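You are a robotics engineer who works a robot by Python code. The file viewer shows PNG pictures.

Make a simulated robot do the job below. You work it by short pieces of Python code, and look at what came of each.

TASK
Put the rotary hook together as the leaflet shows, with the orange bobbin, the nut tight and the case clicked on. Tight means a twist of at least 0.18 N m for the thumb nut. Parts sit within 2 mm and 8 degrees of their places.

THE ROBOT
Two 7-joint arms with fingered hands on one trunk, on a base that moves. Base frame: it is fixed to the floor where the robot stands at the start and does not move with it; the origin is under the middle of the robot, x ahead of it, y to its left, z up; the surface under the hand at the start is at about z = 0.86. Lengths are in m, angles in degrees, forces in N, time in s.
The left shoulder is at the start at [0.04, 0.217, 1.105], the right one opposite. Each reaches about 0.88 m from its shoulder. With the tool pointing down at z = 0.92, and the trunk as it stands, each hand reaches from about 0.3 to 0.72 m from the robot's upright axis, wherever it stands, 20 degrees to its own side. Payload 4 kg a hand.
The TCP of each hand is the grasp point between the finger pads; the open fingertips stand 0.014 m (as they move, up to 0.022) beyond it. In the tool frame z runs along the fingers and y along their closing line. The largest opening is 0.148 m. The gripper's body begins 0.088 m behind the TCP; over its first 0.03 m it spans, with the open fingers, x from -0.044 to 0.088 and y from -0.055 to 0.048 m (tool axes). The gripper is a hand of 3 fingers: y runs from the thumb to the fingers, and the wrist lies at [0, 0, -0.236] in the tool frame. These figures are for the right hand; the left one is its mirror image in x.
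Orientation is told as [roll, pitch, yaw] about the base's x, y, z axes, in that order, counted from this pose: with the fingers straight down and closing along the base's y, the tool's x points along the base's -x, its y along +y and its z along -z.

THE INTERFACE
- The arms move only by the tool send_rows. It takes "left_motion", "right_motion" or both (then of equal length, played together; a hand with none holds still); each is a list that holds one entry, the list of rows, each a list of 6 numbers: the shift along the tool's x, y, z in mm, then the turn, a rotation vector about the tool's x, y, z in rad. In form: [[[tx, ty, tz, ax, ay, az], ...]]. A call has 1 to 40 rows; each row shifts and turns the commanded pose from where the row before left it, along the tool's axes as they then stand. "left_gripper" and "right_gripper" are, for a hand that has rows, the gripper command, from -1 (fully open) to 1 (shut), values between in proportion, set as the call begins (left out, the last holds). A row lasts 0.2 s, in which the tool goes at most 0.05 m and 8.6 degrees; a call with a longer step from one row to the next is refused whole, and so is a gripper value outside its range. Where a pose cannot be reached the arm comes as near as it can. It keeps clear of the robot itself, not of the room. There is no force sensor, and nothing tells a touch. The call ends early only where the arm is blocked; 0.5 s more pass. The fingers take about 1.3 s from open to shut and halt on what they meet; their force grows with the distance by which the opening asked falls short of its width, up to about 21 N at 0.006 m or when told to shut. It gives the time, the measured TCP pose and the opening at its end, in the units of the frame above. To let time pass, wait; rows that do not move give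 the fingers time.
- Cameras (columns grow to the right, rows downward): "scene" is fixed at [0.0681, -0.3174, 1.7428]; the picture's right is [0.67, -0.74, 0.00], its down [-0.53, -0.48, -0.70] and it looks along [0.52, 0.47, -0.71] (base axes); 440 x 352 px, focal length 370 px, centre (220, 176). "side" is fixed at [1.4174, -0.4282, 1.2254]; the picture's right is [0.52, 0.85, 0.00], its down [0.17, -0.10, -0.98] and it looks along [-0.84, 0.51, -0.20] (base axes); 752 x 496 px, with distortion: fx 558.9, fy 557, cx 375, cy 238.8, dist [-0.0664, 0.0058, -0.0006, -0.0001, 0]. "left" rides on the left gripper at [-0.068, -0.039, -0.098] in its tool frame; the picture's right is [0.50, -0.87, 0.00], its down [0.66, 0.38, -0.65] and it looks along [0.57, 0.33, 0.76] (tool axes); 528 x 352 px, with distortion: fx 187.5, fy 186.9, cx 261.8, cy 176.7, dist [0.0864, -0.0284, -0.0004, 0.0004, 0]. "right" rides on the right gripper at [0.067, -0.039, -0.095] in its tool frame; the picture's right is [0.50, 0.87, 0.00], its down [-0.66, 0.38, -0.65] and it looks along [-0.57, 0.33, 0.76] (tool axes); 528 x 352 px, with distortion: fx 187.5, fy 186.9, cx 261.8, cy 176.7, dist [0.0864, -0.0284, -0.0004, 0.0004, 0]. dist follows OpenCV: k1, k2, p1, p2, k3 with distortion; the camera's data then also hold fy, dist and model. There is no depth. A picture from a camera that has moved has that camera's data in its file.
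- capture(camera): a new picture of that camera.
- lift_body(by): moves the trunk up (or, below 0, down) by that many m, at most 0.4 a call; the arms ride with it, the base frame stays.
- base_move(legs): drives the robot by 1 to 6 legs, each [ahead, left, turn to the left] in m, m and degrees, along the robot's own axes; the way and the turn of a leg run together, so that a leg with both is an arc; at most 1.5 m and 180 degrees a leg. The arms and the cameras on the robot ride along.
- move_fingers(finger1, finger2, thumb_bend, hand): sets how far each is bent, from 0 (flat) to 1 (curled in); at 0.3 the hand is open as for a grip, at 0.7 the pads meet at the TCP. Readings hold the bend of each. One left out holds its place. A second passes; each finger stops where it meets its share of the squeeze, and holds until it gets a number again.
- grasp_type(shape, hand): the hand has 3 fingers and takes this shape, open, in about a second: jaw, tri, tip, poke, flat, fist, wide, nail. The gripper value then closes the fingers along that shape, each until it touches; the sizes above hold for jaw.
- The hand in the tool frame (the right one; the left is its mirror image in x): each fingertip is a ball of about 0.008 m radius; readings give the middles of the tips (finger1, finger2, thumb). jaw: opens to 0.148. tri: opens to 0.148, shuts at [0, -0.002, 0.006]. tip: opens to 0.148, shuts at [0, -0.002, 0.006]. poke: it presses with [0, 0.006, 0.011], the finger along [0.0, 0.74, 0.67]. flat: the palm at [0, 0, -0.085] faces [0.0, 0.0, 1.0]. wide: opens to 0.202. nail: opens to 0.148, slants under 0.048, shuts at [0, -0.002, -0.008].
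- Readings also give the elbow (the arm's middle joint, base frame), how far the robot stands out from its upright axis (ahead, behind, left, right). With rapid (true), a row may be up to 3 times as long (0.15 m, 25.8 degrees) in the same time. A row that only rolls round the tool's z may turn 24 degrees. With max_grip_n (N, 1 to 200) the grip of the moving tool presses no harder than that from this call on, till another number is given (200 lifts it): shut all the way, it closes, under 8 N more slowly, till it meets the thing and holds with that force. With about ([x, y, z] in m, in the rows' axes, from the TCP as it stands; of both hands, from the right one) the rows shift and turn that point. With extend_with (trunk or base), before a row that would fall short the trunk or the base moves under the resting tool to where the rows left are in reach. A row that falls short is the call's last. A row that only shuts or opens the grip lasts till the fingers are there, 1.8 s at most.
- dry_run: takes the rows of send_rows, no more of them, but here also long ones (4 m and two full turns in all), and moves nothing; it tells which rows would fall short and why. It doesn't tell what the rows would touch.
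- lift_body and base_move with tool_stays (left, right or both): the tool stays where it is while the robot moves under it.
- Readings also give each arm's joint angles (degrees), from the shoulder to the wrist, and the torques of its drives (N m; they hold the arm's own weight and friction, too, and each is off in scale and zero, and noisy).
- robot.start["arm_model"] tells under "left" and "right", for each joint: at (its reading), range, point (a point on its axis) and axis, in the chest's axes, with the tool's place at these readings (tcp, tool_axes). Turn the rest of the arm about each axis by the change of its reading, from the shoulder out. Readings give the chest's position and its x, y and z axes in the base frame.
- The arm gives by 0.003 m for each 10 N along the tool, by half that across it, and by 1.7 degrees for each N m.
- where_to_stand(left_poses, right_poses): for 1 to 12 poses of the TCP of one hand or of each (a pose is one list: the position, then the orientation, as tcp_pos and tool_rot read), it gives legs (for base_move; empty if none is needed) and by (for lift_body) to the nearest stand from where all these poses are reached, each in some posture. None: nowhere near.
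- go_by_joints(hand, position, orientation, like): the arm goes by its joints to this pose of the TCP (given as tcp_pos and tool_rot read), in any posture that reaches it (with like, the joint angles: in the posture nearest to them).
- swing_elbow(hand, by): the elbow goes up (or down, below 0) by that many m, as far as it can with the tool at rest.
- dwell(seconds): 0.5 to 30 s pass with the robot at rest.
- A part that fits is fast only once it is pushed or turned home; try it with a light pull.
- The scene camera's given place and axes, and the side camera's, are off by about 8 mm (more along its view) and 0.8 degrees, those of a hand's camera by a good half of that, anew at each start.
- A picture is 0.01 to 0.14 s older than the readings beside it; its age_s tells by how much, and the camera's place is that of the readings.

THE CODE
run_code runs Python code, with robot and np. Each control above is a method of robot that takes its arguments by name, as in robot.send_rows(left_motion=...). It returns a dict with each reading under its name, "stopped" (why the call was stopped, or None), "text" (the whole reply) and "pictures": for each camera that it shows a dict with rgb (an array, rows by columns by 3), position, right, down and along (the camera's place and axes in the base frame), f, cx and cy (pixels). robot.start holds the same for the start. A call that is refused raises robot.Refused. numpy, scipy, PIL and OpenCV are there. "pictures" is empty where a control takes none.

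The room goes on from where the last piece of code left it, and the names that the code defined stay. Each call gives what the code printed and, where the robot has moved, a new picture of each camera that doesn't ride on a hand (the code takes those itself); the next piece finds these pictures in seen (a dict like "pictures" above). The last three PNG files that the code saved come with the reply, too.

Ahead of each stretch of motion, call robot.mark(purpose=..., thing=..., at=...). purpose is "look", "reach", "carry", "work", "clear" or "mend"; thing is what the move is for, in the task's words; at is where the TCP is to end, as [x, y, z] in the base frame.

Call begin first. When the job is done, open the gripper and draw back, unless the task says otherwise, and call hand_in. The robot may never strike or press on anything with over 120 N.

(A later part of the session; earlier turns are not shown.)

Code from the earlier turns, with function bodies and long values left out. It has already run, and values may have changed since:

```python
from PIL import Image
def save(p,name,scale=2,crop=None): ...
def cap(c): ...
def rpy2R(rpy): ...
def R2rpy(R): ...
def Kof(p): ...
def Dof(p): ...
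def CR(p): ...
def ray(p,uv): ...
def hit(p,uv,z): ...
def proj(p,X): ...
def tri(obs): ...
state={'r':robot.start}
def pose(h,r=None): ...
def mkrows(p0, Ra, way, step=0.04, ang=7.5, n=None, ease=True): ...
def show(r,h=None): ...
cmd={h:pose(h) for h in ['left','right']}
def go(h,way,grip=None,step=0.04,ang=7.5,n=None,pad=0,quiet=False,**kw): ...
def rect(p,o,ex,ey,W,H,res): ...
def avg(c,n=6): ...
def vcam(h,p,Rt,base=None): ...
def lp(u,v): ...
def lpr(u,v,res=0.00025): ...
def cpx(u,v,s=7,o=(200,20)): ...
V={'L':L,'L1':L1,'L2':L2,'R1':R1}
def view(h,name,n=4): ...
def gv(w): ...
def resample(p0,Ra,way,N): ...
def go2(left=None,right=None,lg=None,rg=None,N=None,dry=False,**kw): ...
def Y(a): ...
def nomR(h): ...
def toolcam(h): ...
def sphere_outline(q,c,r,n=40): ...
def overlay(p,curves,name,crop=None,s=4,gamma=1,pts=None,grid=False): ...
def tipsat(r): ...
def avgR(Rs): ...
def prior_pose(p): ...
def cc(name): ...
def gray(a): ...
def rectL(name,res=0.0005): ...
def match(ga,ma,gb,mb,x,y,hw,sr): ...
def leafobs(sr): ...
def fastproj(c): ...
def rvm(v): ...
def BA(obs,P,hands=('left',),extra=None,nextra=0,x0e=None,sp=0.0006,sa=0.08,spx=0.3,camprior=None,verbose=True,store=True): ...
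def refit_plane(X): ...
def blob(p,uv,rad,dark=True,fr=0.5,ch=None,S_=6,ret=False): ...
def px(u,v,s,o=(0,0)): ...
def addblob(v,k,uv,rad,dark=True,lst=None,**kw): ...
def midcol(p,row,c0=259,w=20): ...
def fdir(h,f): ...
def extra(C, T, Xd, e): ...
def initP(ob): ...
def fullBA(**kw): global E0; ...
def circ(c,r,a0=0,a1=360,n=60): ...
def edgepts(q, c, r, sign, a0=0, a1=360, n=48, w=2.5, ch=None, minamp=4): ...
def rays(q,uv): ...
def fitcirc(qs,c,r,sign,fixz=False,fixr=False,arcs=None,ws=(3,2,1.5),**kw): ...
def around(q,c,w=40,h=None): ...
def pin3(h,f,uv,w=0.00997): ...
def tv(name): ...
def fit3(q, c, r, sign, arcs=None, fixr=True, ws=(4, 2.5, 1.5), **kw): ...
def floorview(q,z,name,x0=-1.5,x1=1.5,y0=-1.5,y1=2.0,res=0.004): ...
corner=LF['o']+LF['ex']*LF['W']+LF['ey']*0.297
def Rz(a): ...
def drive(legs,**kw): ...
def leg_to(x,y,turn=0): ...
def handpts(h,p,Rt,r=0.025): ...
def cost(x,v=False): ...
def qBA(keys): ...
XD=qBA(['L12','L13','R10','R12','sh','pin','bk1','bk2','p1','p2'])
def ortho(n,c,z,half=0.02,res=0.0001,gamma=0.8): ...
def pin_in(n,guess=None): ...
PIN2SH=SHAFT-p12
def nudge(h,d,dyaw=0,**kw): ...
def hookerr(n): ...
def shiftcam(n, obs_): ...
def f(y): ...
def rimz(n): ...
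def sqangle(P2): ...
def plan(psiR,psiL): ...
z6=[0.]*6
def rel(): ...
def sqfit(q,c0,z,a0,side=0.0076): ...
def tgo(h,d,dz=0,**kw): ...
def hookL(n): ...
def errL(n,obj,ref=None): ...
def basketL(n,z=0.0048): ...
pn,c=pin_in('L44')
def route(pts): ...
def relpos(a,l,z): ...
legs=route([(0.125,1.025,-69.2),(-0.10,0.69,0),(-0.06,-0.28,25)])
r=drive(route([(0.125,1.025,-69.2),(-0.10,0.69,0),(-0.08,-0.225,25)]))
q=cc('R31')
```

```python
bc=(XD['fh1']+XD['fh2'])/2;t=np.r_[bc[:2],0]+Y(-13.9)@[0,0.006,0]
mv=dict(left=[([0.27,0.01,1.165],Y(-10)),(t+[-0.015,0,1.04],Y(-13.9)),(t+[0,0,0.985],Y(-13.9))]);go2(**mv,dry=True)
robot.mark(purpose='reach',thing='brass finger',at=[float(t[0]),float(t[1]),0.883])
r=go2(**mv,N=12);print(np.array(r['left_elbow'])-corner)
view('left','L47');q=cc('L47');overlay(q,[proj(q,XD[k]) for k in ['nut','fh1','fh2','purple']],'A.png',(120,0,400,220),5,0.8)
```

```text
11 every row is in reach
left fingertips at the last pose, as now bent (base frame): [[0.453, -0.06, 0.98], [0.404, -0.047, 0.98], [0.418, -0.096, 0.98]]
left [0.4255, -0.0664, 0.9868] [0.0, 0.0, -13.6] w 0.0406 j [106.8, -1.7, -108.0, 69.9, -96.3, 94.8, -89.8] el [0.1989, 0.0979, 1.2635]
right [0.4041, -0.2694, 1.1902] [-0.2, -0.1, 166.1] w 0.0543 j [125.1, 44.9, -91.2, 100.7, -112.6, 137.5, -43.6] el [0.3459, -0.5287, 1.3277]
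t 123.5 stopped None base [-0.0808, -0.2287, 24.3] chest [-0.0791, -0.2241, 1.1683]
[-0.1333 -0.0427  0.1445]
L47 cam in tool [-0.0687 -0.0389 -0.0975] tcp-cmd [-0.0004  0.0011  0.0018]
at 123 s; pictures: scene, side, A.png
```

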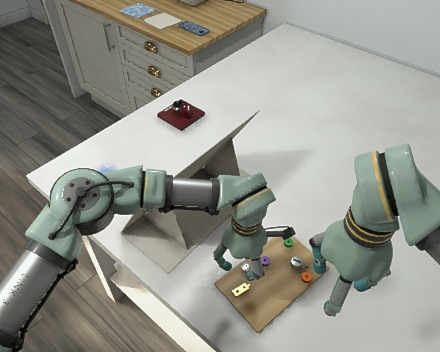

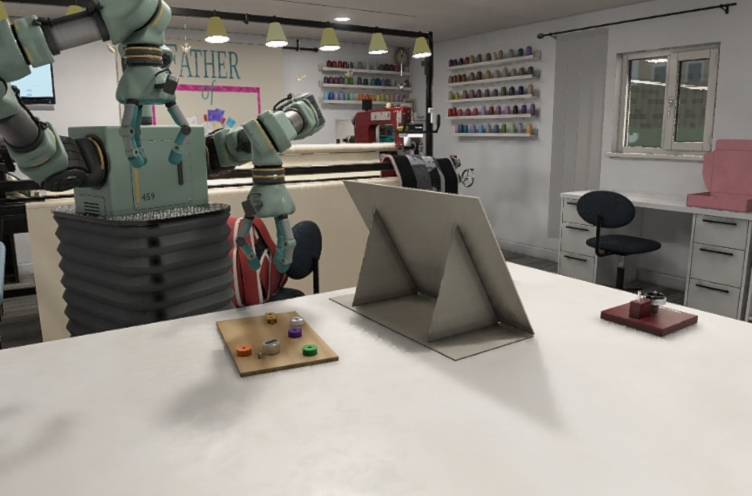

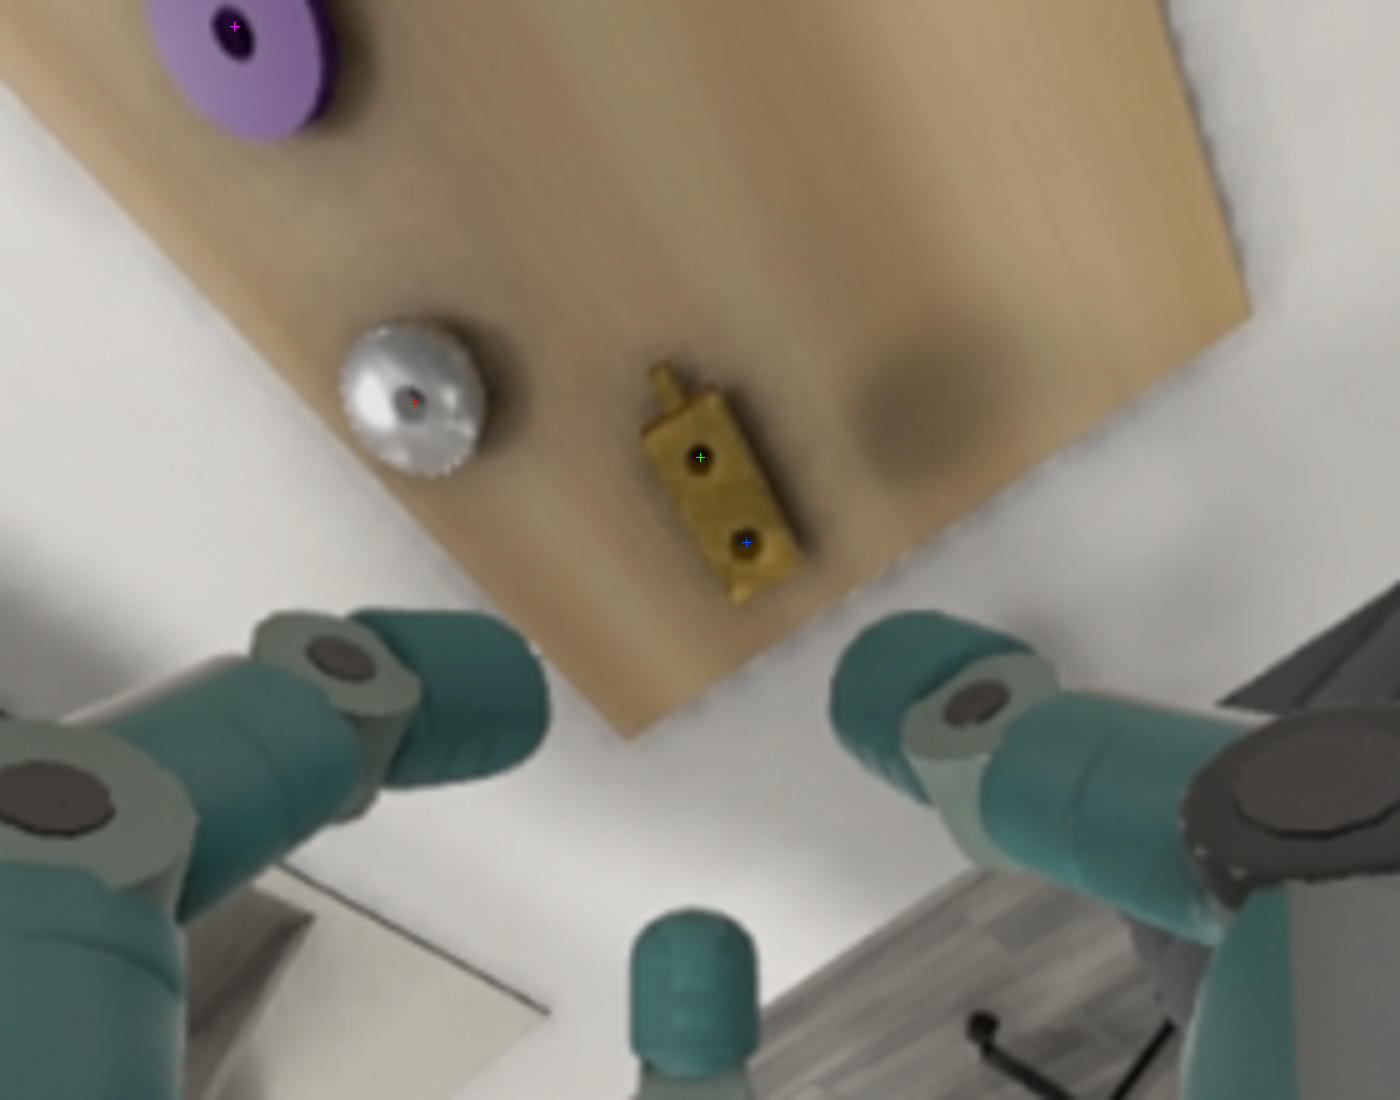

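```python
off=prior_pose(V['L47'])[0]-cmd['left'][0];print(off)
r=go('left',[(t+[0,0,0.903]-off,Y(-14.1))],step=0.025);print(np.array(r['left_elbow'])-corner)
view('left','L48');q=cc('L48');print(prior_pose(V['L48'])[0])
overlay(q,[proj(q,XD[k]) for k in ['nut','fh1','fh2','fA','fB','fC','fD']],'A.png',(170,60,350,200),7,0.8)
```

```text
[-0.0001  0.0012  0.0016]
left [0.425, -0.0684, 0.9024] [0.0, -0.1, -14.2] w 0.0406 j [98.5, -2.1, -110.6, 70.8, -100.1, 87.1, -85.0] el [0.2082, 0.099, 1.2141]
t 124.7 stopped None base [-0.0808, -0.2287, 24.3] chest [-0.079, -0.2243, 1.1683]
[-0.124  -0.0416  0.0951]
L48 cam in tool [-0.07   -0.0378 -0.0976] tcp-cmd [-0.0009  0.0003  0.001 ]
[ 0.426  -0.0682  0.9022]
at 125 s; pictures: scene, side, A.png
```

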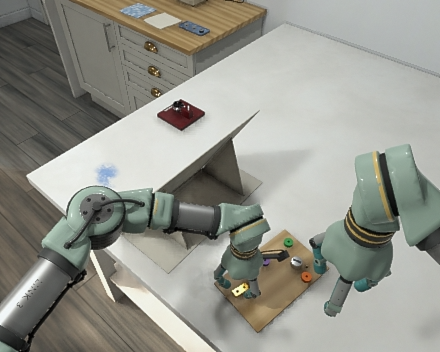

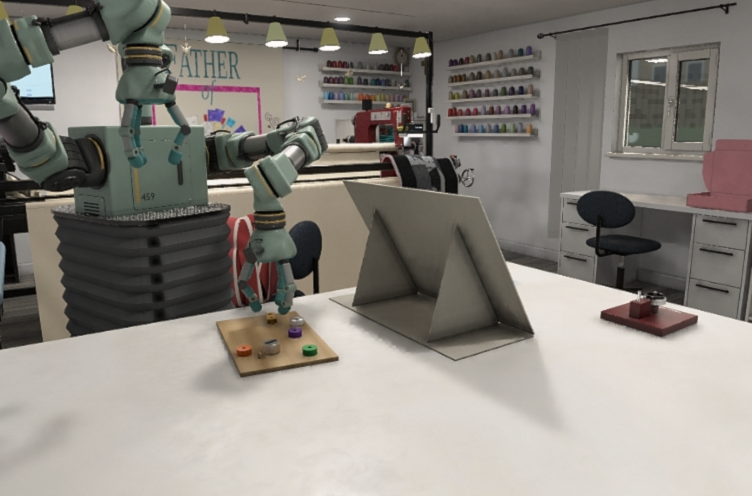

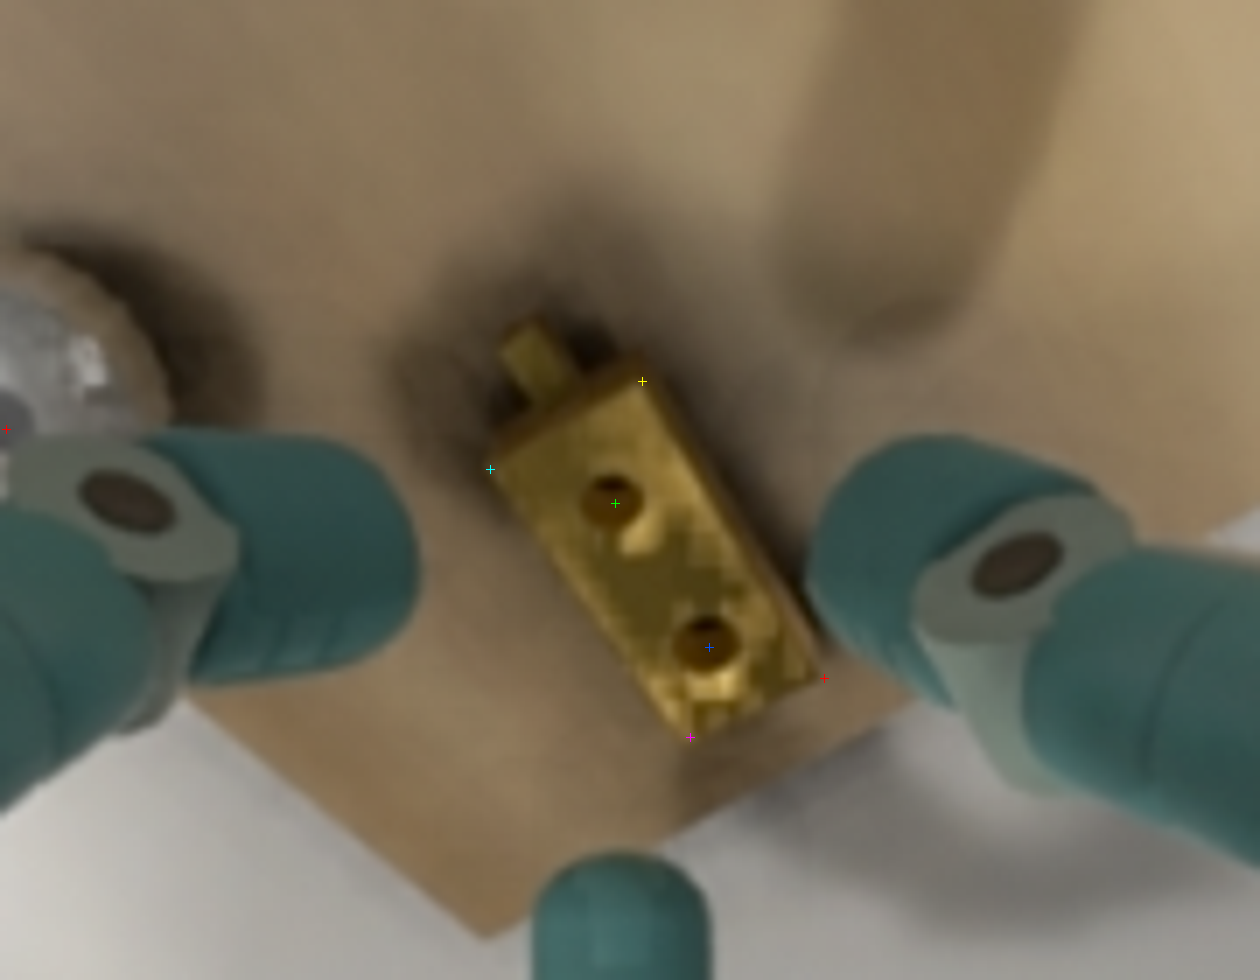

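```python
r=nudge('left',[0.0004,0.0008,-0.0208],step=0.008)
view('left','L49');print(prior_pose(V['L49'])[0],r['left_fingertips'])
r=tgo('left',[0,0,0],grip=1,max_grip_n=8);view('left','L50');print(r['left_fingertips'])
Image.fromarray(np.hstack([overlay(V[n],[],None,(200,100,320,220),6,0.7) for n in ('L49','L50')])).save('A.png');save(avg('side'),'D.png',10,(220,280,320,345))
```

```text
left [0.4255, -0.0683, 0.8826] [0.0, -0.1, -14.2] w 0.0407 j [96.5, -2.3, -111.2, 70.1, -101.0, 85.5, -84.3] el [0.2092, 0.0972, 1.2004]
t 125.7 stopped None base [-0.0808, -0.2287, 24.3] chest [-0.0793, -0.2243, 1.1683]
L49 cam in tool [-0.0678 -0.0374 -0.0974] tcp-cmd [-0.0008 -0.0004  0.002 ]
[ 0.4256 -0.0677  0.8822] [[-0.0255, 0.0131, 0.0061], [0.0255, 0.0153, 0.0065], [-0.0008, -0.029, 0.0065]]
left [0.4257, -0.0667, 0.8824] [-0.1, -0.2, -14.2] w 0.0243 j [96.4, -2.2, -111.3, 70.2, -101.0, 85.4, -84.3] el [0.2101, 0.1029, 1.1988]
t 126.9 stopped None base [-0.0808, -0.2287, 24.3] chest [-0.0793, -0.2244, 1.1683]
L50 cam in tool [-0.0684 -0.0391 -0.0978] tcp-cmd [-0.0006  0.0012  0.0018]
[[-0.0112, 0.0085, 0.003], [0.0122, 0.011, 0.004], [-0.0003, -0.019, 0.0058]]
at 127 s; pictures: scene, side, A.png, D.png
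```

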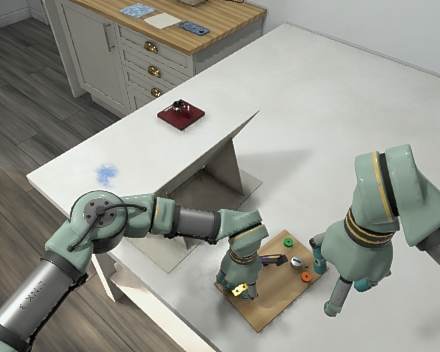

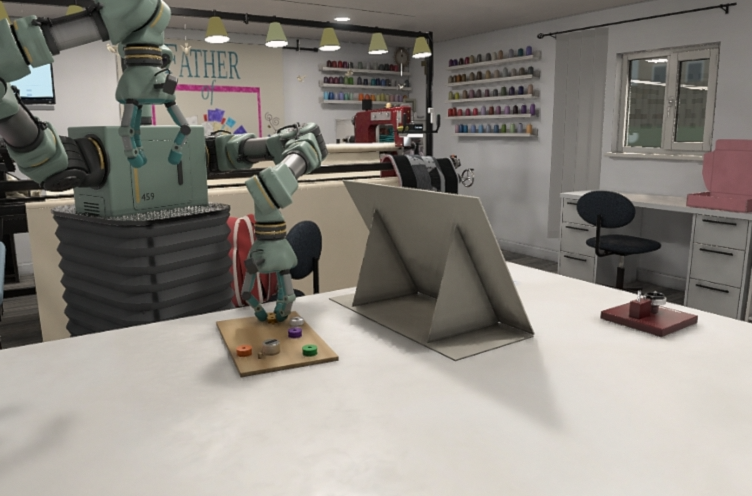

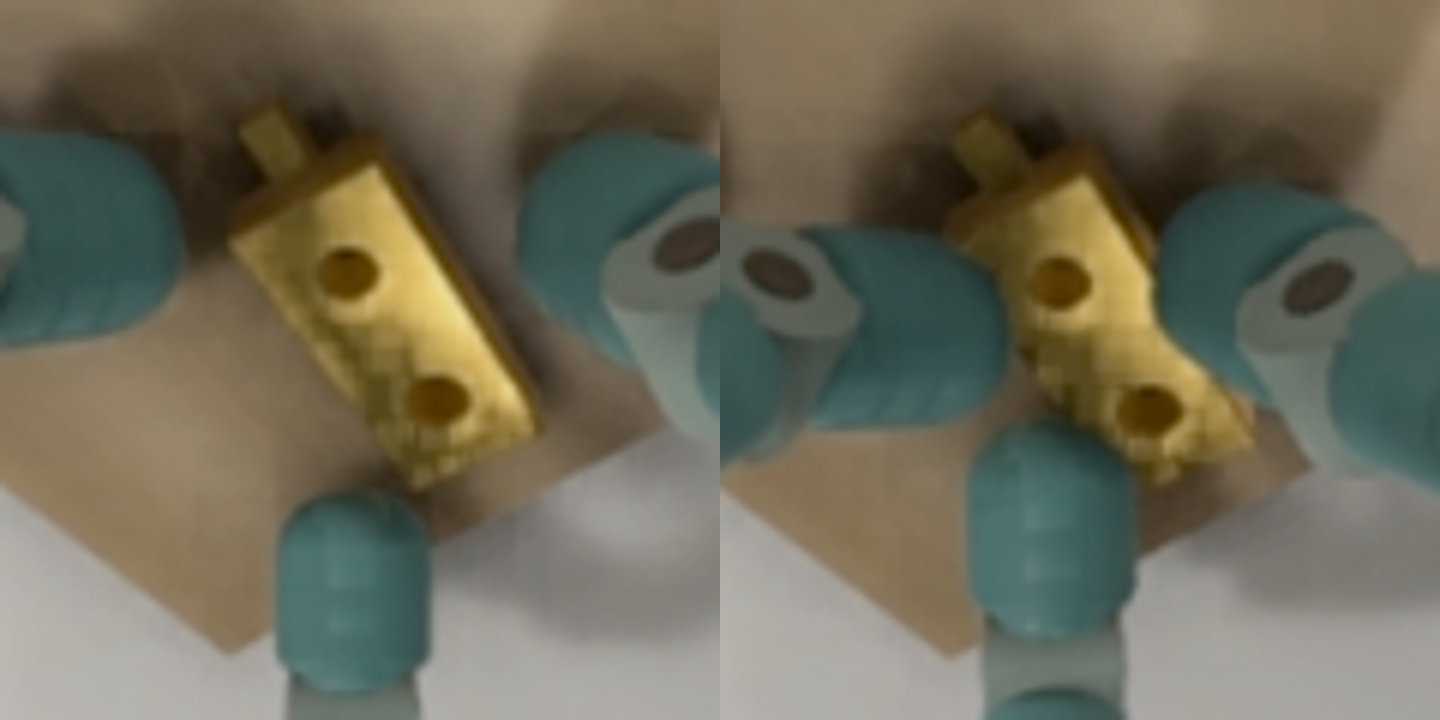

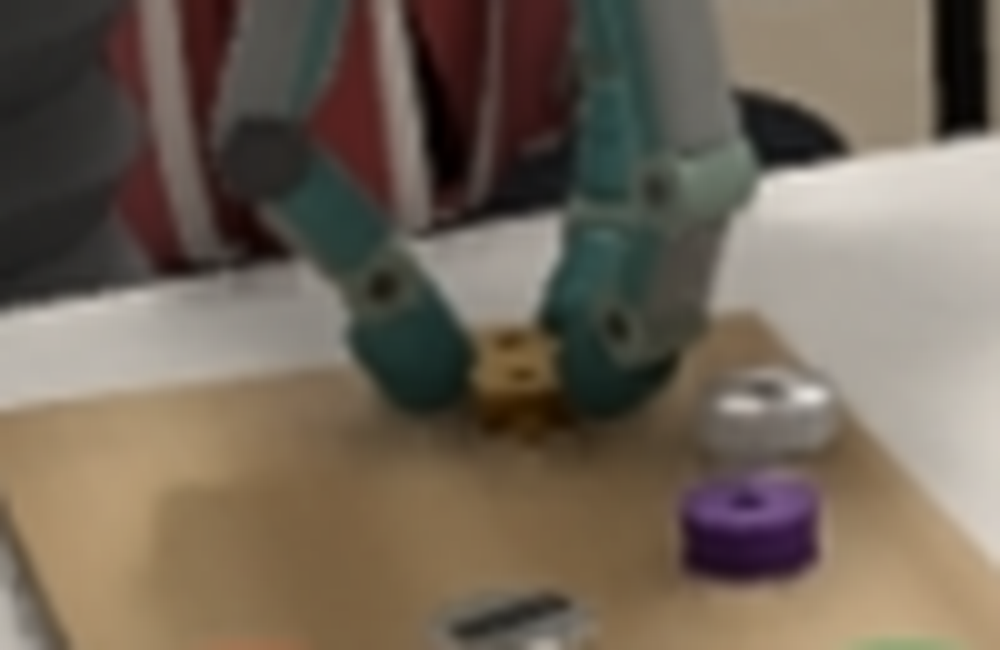

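```python
robot.mark(purpose='mend',thing='brass finger',at=[0.426,-0.068,0.879])
r=robot.send_rows(left_motion=[[z6]*2+[[0,0,1.5,0,0,0]]*2],left_gripper=gv(0.038));state['r']=r;show(r,'left')
cmd['left']=(cmd['left'][0]-[0,0,0.003],cmd['left'][1])
view('left','L51');print(prior_pose(V['L51'])[0],r['left_fingertips'],r['left_joint torques'])
D1=avg('side')
r=tgo('left',[0,0,0],grip=1,max_grip_n=8);view('left','L52');print(prior_pose(V['L52'])[0],r['left_fingertips'])
Image.fromarray(np.hstack([overlay(V[n],[],None,(200,100,320,220),6,0.7) for n in ('L51','L52')])).save('A.png')
Image.fromarray(np.hstack([overlay(p_,[],None,(240,290,310,340),10) for p_ in (D1,avg('side'))])).save('D.png')
```

```text
left [0.4255, -0.0668, 0.8828] [0.2, -0.1, -14.2] w 0.0392 j [96.5, -2.4, -111.4, 70.0, -101.1, 85.5, -84.3] el [0.2089, 0.1001, 1.199]
t 128.9 stopped None base [-0.0808, -0.2287, 24.3] chest [-0.0815, -0.225, 1.1681]
L51 cam in tool [-0.0677 -0.04   -0.0985] tcp-cmd [-0.0008  0.0011  0.0052]
[ 0.4252 -0.0673  0.8831] [[-0.024, 0.0136, 0.0063], [0.0243, 0.0144, 0.0062], [-0.0001, -0.0267, 0.0049]] [23.83, -0.61, 3.42, -1.84, 0.25, -0.18, -0.09]
left [0.424, -0.0667, 0.8835] [0.1, 0.2, -14.2] w 0.0248 j [96.5, -2.5, -111.5, 69.7, -100.9, 85.8, -84.7] el [0.2137, 0.0962, 1.198]
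t 129.7 stopped None base [-0.0891, -0.2229, 24.4] chest [-0.0811, -0.2249, 1.1691]
L52 cam in tool [-0.0682 -0.0382 -0.0981] tcp-cmd [-0.0023  0.0012  0.0059]
[ 0.4242 -0.0664  0.8835] [[-0.0191, 0.0118, 0.0056], [0.0235, 0.013, 0.0076], [-0.0001, -0.0187, 0.0058]]
at 130 s; pictures: scene, side, A.png, D.png
```

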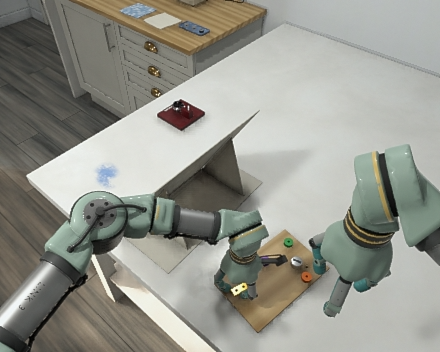

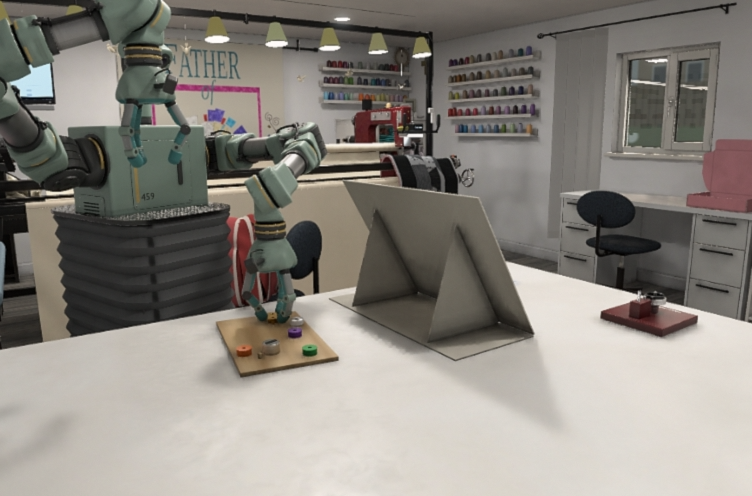

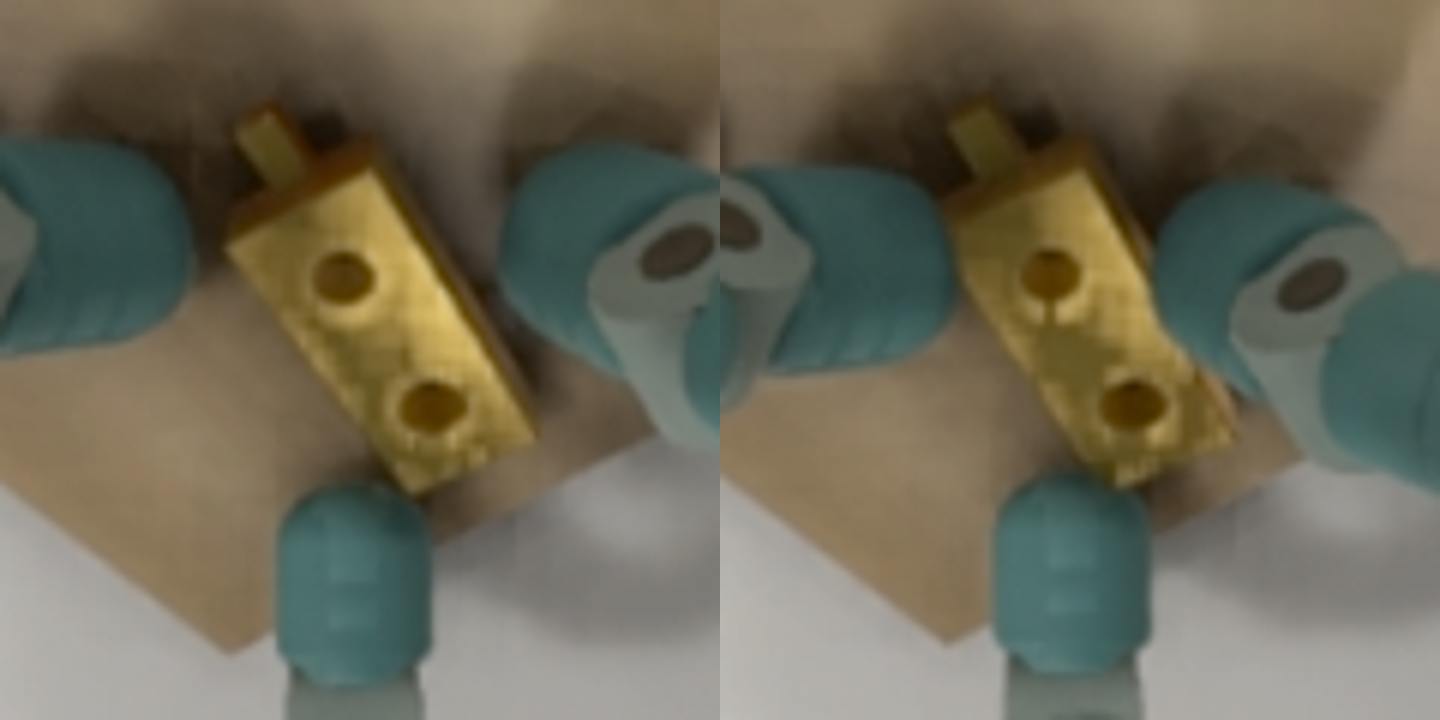

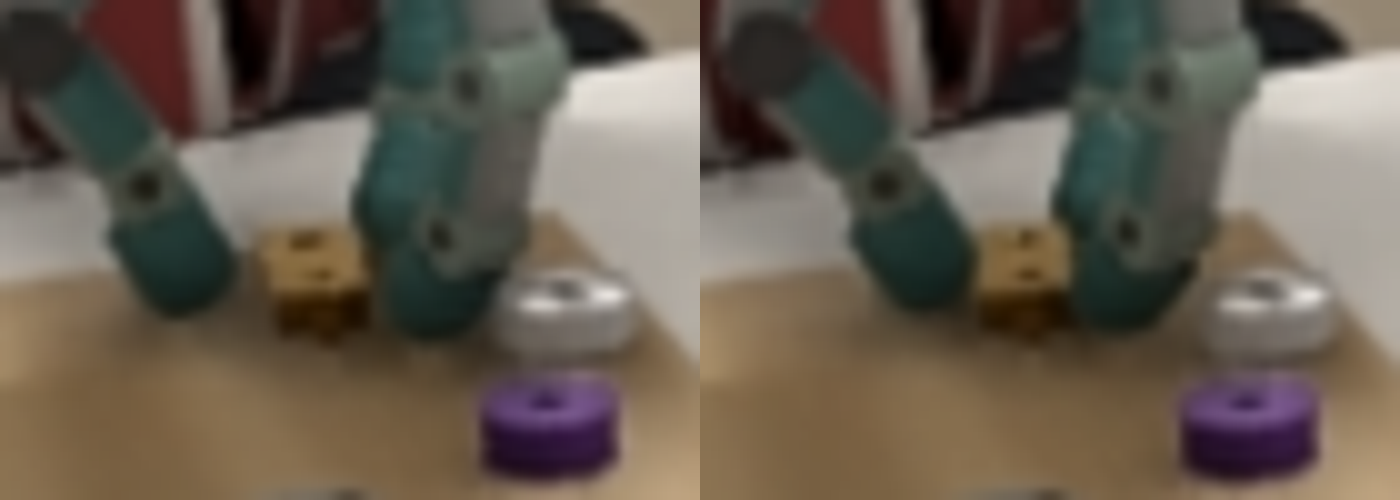

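```python
r=robot.send_rows(left_motion=[[[0,0,-3.0,0,0,0],[0,0,-1.5,0,0,0],[0,2.2,0,0,0,0],[0,0,1.6,0,0,0]]],left_gripper=gv(0.044));state['r']=r;show(r,'left')
cmd['left']=(cmd['left'][0]+cmd['left'][1]@[0,0.0022,-0.0029],cmd['left'][1])
def brassL(n,g1,g2,z):
    q=tv(n);c1=blob(V[n],g1,9);c2=blob(V[n],g2,9);a,b_=hit(q,c1,z),hit(q,c2,z);d=a-b_
    print(n,'fh1',a*1e3,'fh2',b_*1e3,'len %.2f ang %.2f'%(np.linalg.norm(d)*1e3,np.degrees(np.arctan2(d[1],d[0]))));return a,b_,c1,c2
view('left','L53');print(prior_pose(V['L53'])[0],r['left_fingertips'])
brassL('L53',px(362,272,6,(200,100)),px(452,398,6,(200,100)),0.007)
r=robot.move_fingers(finger1=0.658,finger2=0.658,hand='left');state['r']=r;print(r['left_fingertips'],r['left_bend'],r['left_tcp_pos'])
view('left','L54')
Image.fromarray(np.hstack([overlay(V[n],[],None,(200,100,320,220),6,0.7) for n in ('L53','L54')])).save('A.png')
```

```text
left [0.4264, -0.0647, 0.8822] [0.0, 0.1, -14.2] w 0.0459 j [96.5, -2.2, -111.4, 69.9, -100.9, 85.6, -84.8] el [0.2101, 0.099, 1.2002]
t 131.1 stopped None base [-0.0891, -0.223, 24.4] chest [-0.0803, -0.2241, 1.1678]
L53 cam in tool [-0.0671 -0.039  -0.098 ] tcp-cmd [-0.0005  0.001   0.0017]
[ 0.4259 -0.0647  0.8822] [[-0.0259, 0.0155, 0.0064], [0.029, 0.0157, 0.006], [-0.0004, -0.0293, 0.0053]]
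L53 fh1 [-8.1965 -4.7609  7.    ] fh2 [11.8964 -3.9023  7.    ] len 20.11 ang -177.55
[[-0.0231, 0.0139, 0.0079], [0.025, 0.0155, 0.0069], [-0.0004, -0.0293, 0.0053]] [0.59, 0.58, 0.58] [0.4266, -0.0647, 0.8851]
L54 cam in tool [-0.0687 -0.039  -0.0966] tcp-cmd [-0.0003  0.001   0.0046]
at 132 s; pictures: scene, side, A.png
```

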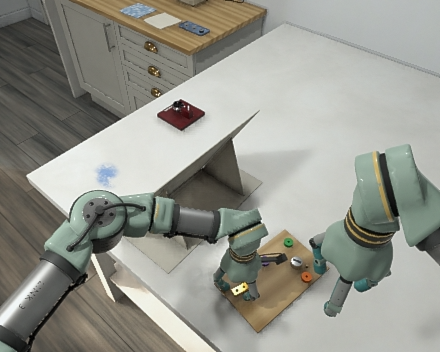

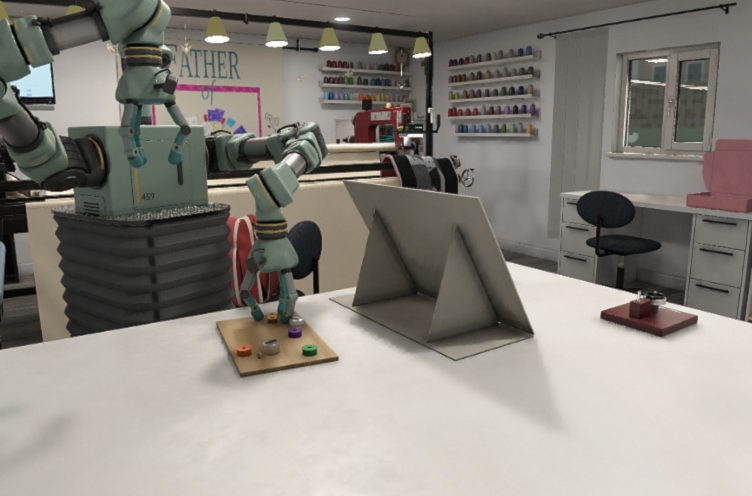

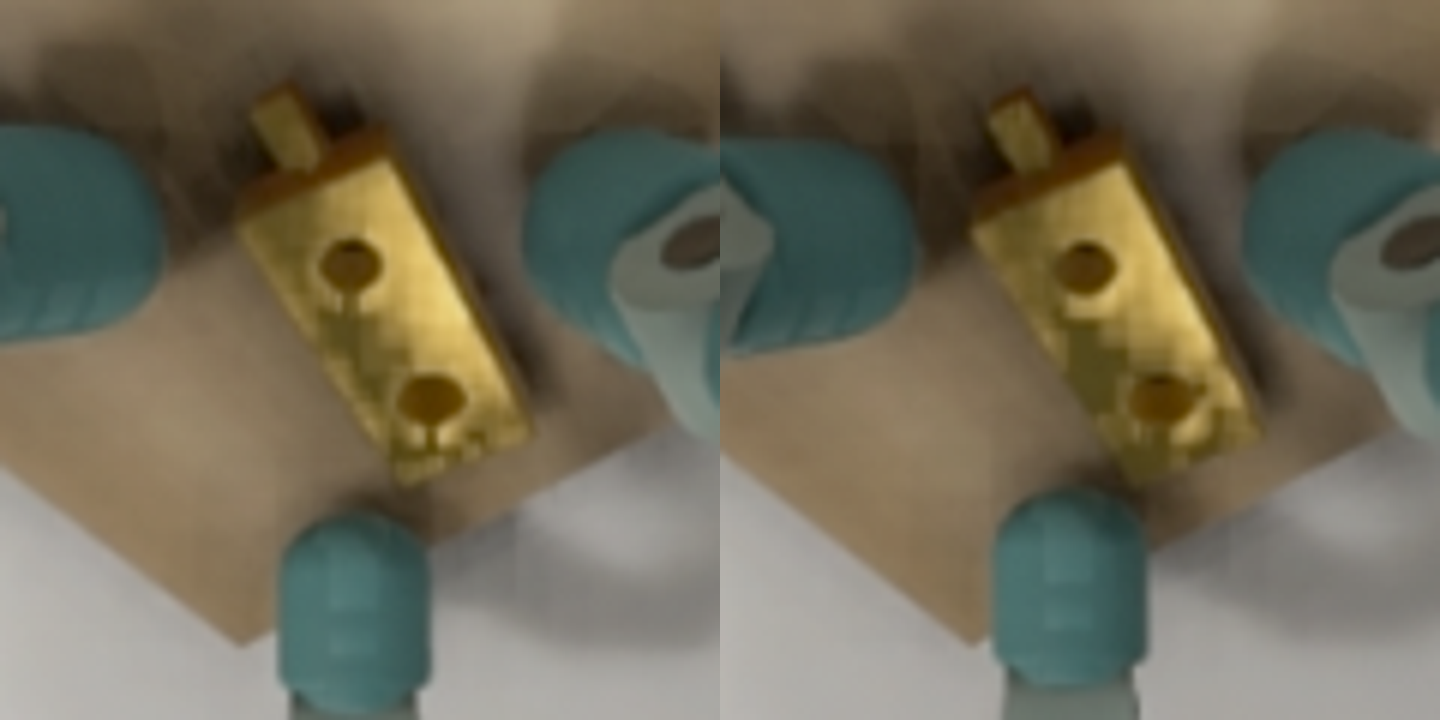

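```python
r=tgo('left',[0.0018,0.003,-0.0055],2.4,n=2)
r=robot.move_fingers(finger1=0.655,finger2=0.655,thumb_bend=0.595,hand='left');state['r']=r;print(r['left_fingertips'],r['left_bend'],r['left_tcp_pos'])
view('left','L55');print(prior_pose(V['L55'])[0],cmd['left'][0])
zt=prior_pose(V['L55'])[0][2]-0.8765
brassL('L55',px(385,240,6,(200,100)),px(470,365,6,(200,100)),zt)
overlay(V['L55'],[],'A.png',(200,100,320,220),6,0.7)
```

```text
left [0.4247, -0.0619, 0.8874] [0.0, -0.3, -16.6] w 0.033 j [97.1, -1.5, -111.3, 71.1, -100.8, 85.3, -86.7] el [0.2074, 0.1049, 1.2052]
t 132.9 stopped None base [-0.0891, -0.223, 24.4] chest [-0.0798, -0.2242, 1.1678]
[[-0.0156, 0.009, 0.0056], [0.017, 0.0108, 0.0062], [0.0, -0.0283, 0.0066]] [0.65, 0.64, 0.59] [0.4249, -0.0619, 0.8874]
L55 cam in tool [-0.0672 -0.0386 -0.0973] tcp-cmd [-0.001   0.0005  0.0014]
[ 0.4246 -0.0616  0.887 ] [ 0.4259 -0.0624  0.886 ]
L55 fh1 [-9.9574 -6.9826 10.5311] fh2 [11.9763 -8.201  10.5311] len 21.97 ang 176.82
at 134 s; pictures: scene, side, A.png
```

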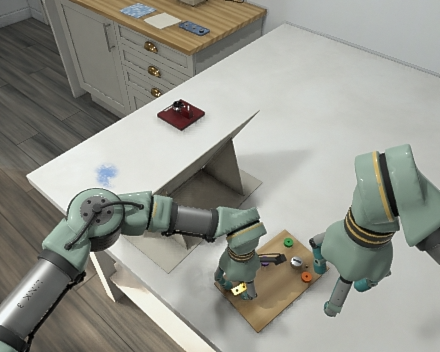

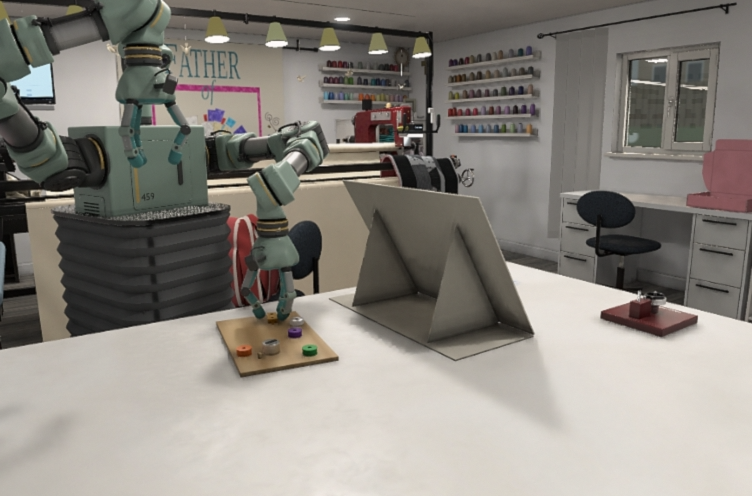

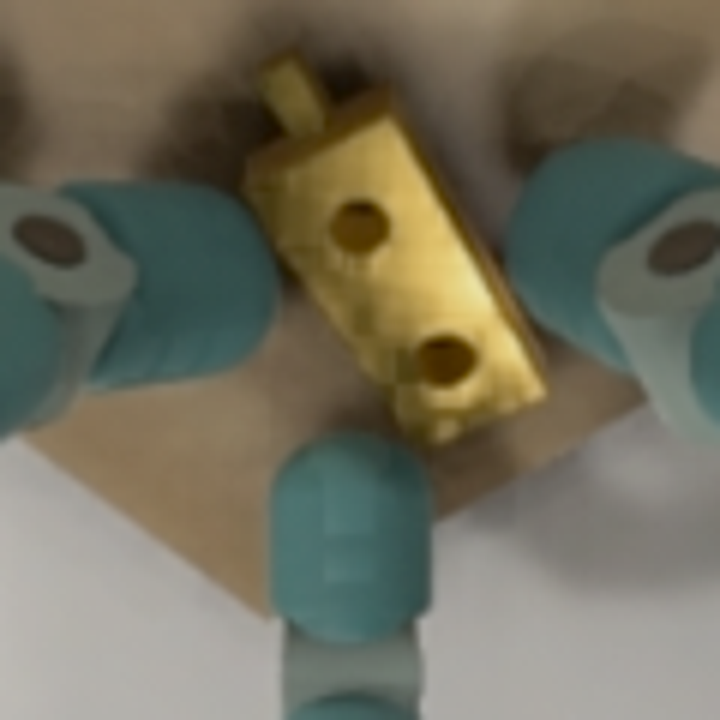

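```python
r=tgo('left',[0,0.0005,0.0044],n=2);print(r['left_fingertips'])
r=robot.move_fingers(thumb_bend=0.68,hand='left');state['r']=r;print(r['left_fingertips'],r['left_bend'],r['left_tcp_pos'])
view('left','L56')
overlay(V['L56'],[],'A.png',(200,100,320,220),6,0.7);overlay(avg('side'),[],'D.png',(240,290,310,340),10)
```

```text
left [0.4249, -0.0599, 0.8832] [-0.1, -0.3, -16.6] w 0.0246 j [96.7, -1.4, -111.5, 70.8, -101.0, 85.0, -86.7] el [0.2101, 0.1064, 1.2016]
t 134.6 stopped None base [-0.0891, -0.223, 24.4] chest [-0.0796, -0.2256, 1.1686]
[[-0.0156, 0.009, 0.0056], [0.0149, 0.009, 0.0059], [0.0, -0.0283, 0.0066]]
[[-0.0137, 0.0093, 0.0062], [0.0149, 0.009, 0.0059], [0.0004, -0.0212, 0.0093]] [0.65, 0.65, 0.66] [0.4254, -0.0626, 0.8855]
L56 cam in tool [-0.0684 -0.0391 -0.0977] tcp-cmd [-0.0006 -0.0007  0.0039]
at 136 s; pictures: scene, side, A.png, D.png
```

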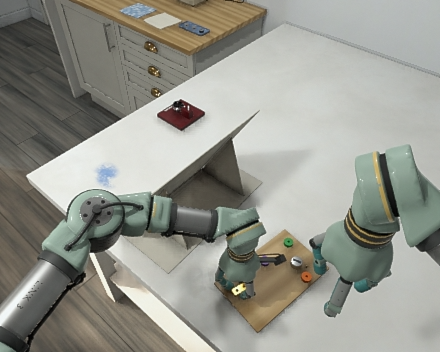

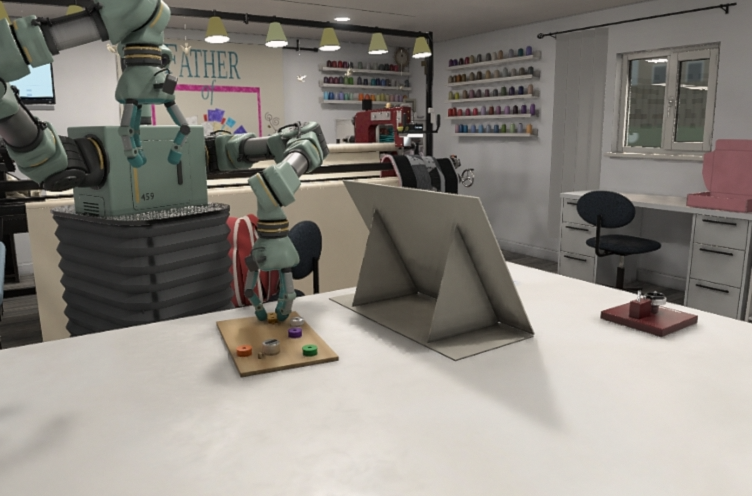

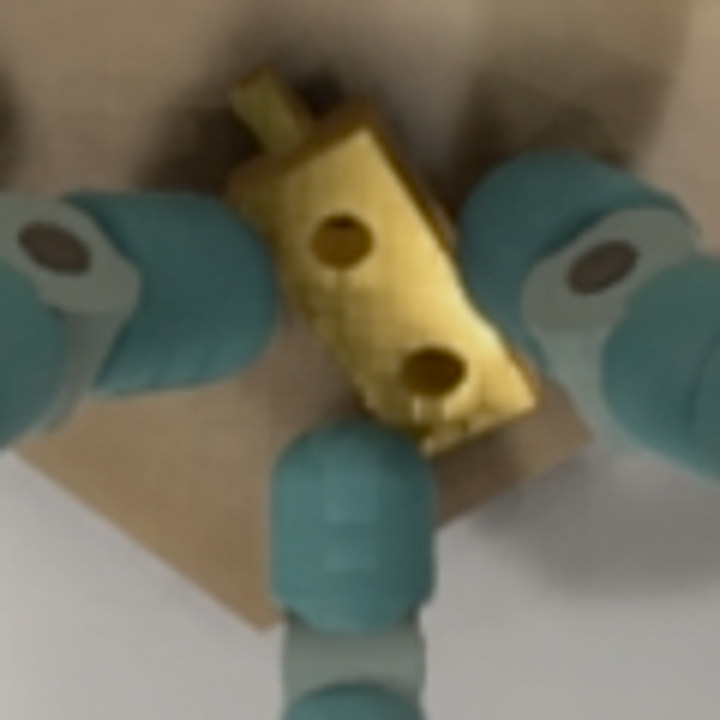

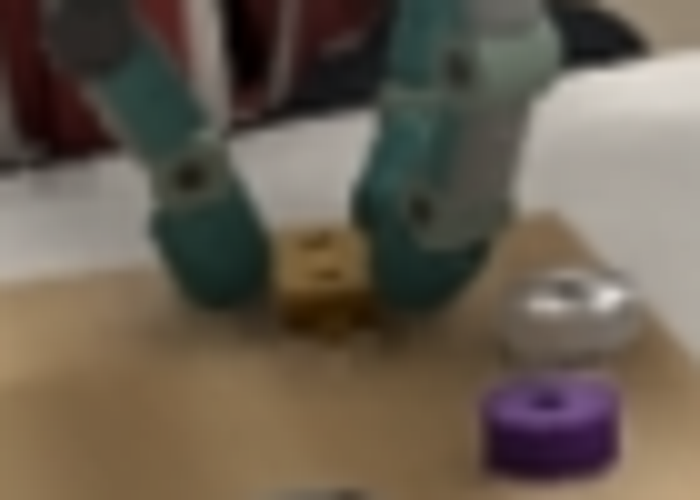

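```python
robot.mark(purpose='carry',thing='brass finger',at=[0.426,-0.062,0.90])
r=nudge('left',[0,0,0.016],step=0.004);print(r['left_fingertips'],r['left_bend'])
view('left','L57')
Image.fromarray(np.hstack([overlay(V[n],[],None,(200,100,320,220),6,0.7) for n in ('L56','L57')])).save('A.png');overlay(avg('side'),[],'D.png',(240,280,310,340),10)
```

```text
left [0.4256, -0.0618, 0.898] [-0.1, -0.3, -16.7] w 0.0154 j [98.3, -1.3, -111.0, 71.1, -100.1, 86.3, -87.4] el [0.2064, 0.1038, 1.2122]
t 137.5 stopped None base [-0.0891, -0.223, 24.4] chest [-0.0798, -0.2246, 1.1681]
[[-0.0161, 0.0111, 0.0061], [0.014, 0.0115, 0.006], [0.0, -0.015, 0.006]] [0.64, 0.64, 0.66]
L57 cam in tool [-0.0689 -0.0382 -0.098 ] tcp-cmd [-0.0004  0.0001  0.0004]
at 137 s; pictures: scene, side, A.png, D.png
```

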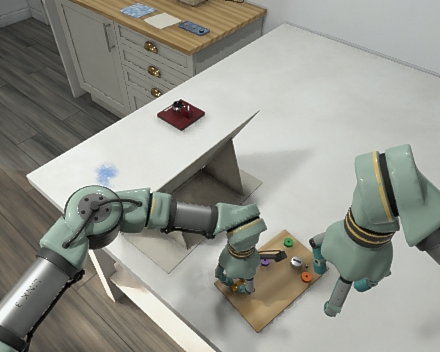

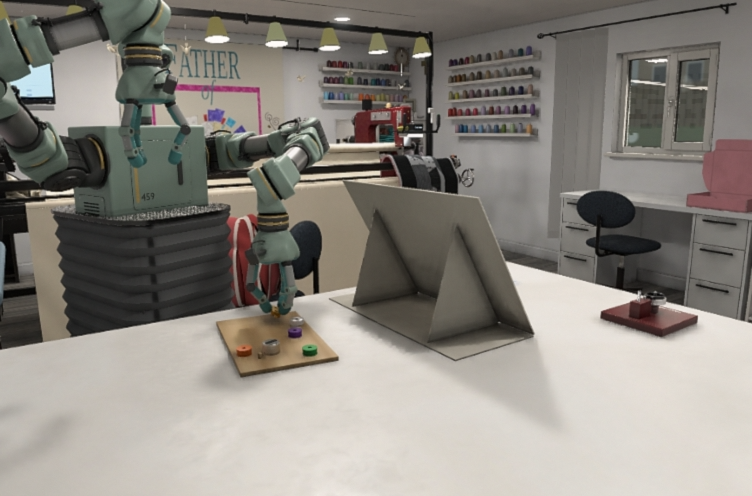

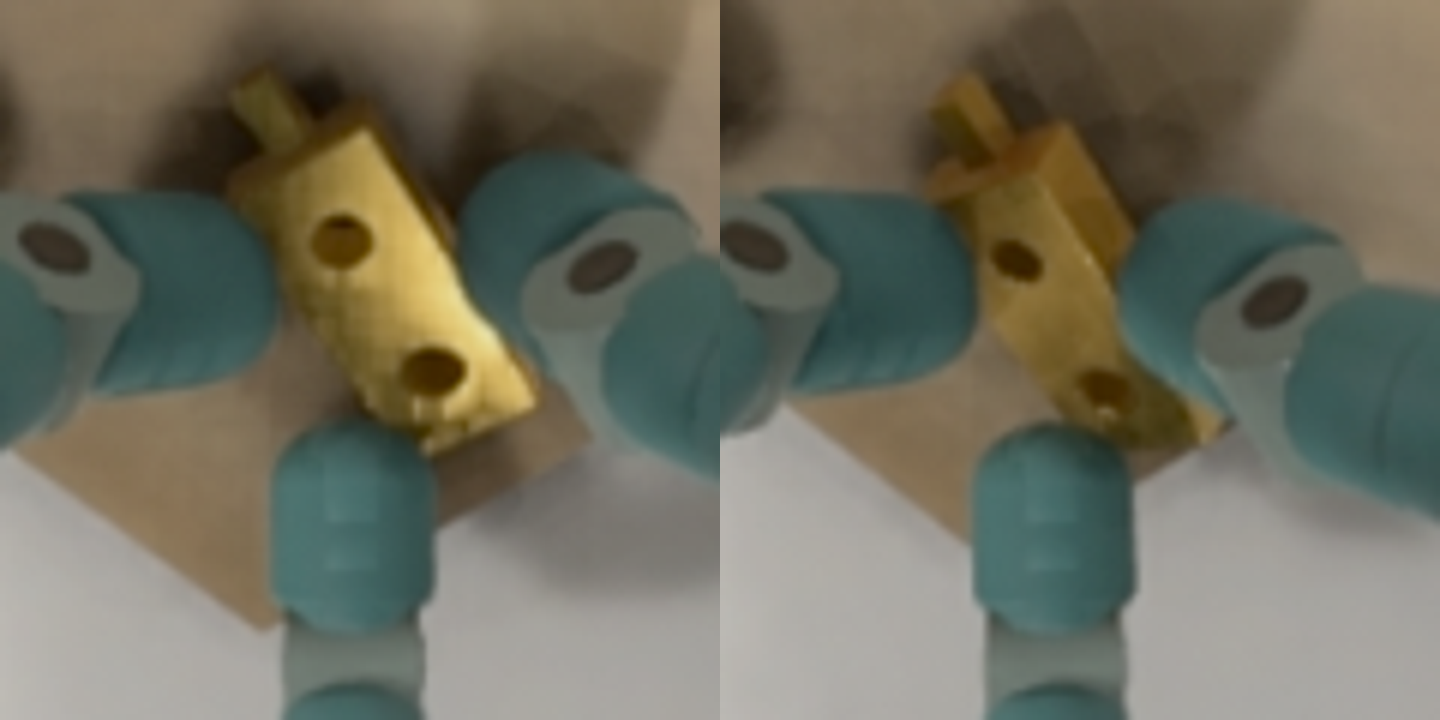

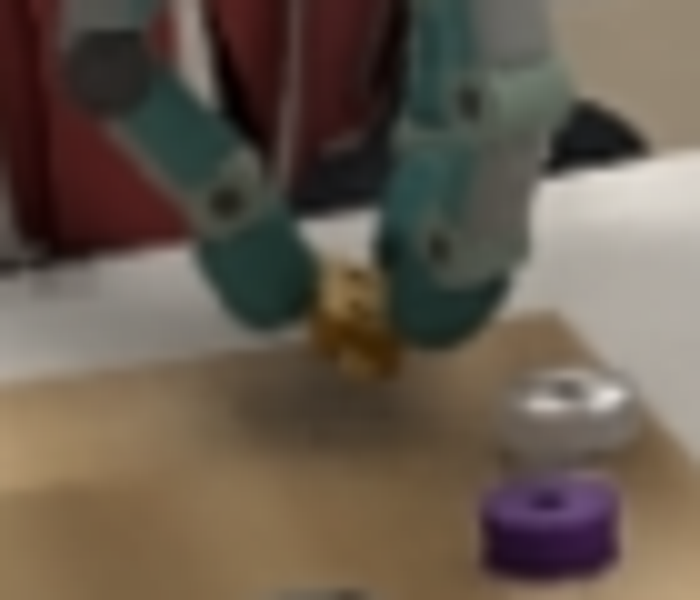

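```python
robot.mark(purpose='mend',thing='brass finger',at=[0.426,-0.062,0.884])
r=nudge('left',[0,0,-0.0115],step=0.004,max_grip_n=3);print(r['left_fingertips'],r['left_bend'])
r=robot.move_fingers(thumb_bend=0.59,hand='left');state['r']=r;print(r['left_fingertips'],r['left_bend'],r['left_tcp_pos'])
view('left','L58');print(prior_pose(V['L58'])[0])
overlay(V['L58'],[],'A.png',(200,100,320,220),6,0.7);overlay(avg('side'),[],'D.png',(240,280,310,340),10)
```

```text
left [0.4256, -0.0606, 0.889] [0.0, -0.2, -16.7] w 0.0164 j [97.2, -1.6, -111.4, 70.6, -100.6, 85.5, -87.1] el [0.2087, 0.1039, 1.2054]
t 138.9 stopped None base [-0.0891, -0.223, 24.4] chest [-0.08, -0.2247, 1.1681]
[[-0.0163, 0.0102, 0.0062], [0.0137, 0.0095, 0.0064], [0.0002, -0.0167, 0.0076]] [0.64, 0.65, 0.66]
[[-0.0166, 0.0077, 0.0055], [0.0145, 0.0075, 0.006], [-0.0002, -0.0252, 0.0073]] [0.65, 0.66, 0.62] [0.4259, -0.062, 0.8878]
L58 cam in tool [-0.0689 -0.0381 -0.0968] tcp-cmd [-0.0001 -0.0001  0.0017]
[ 0.4265 -0.0617  0.8872]
at 141 s; pictures: scene, side, A.png, D.png
```

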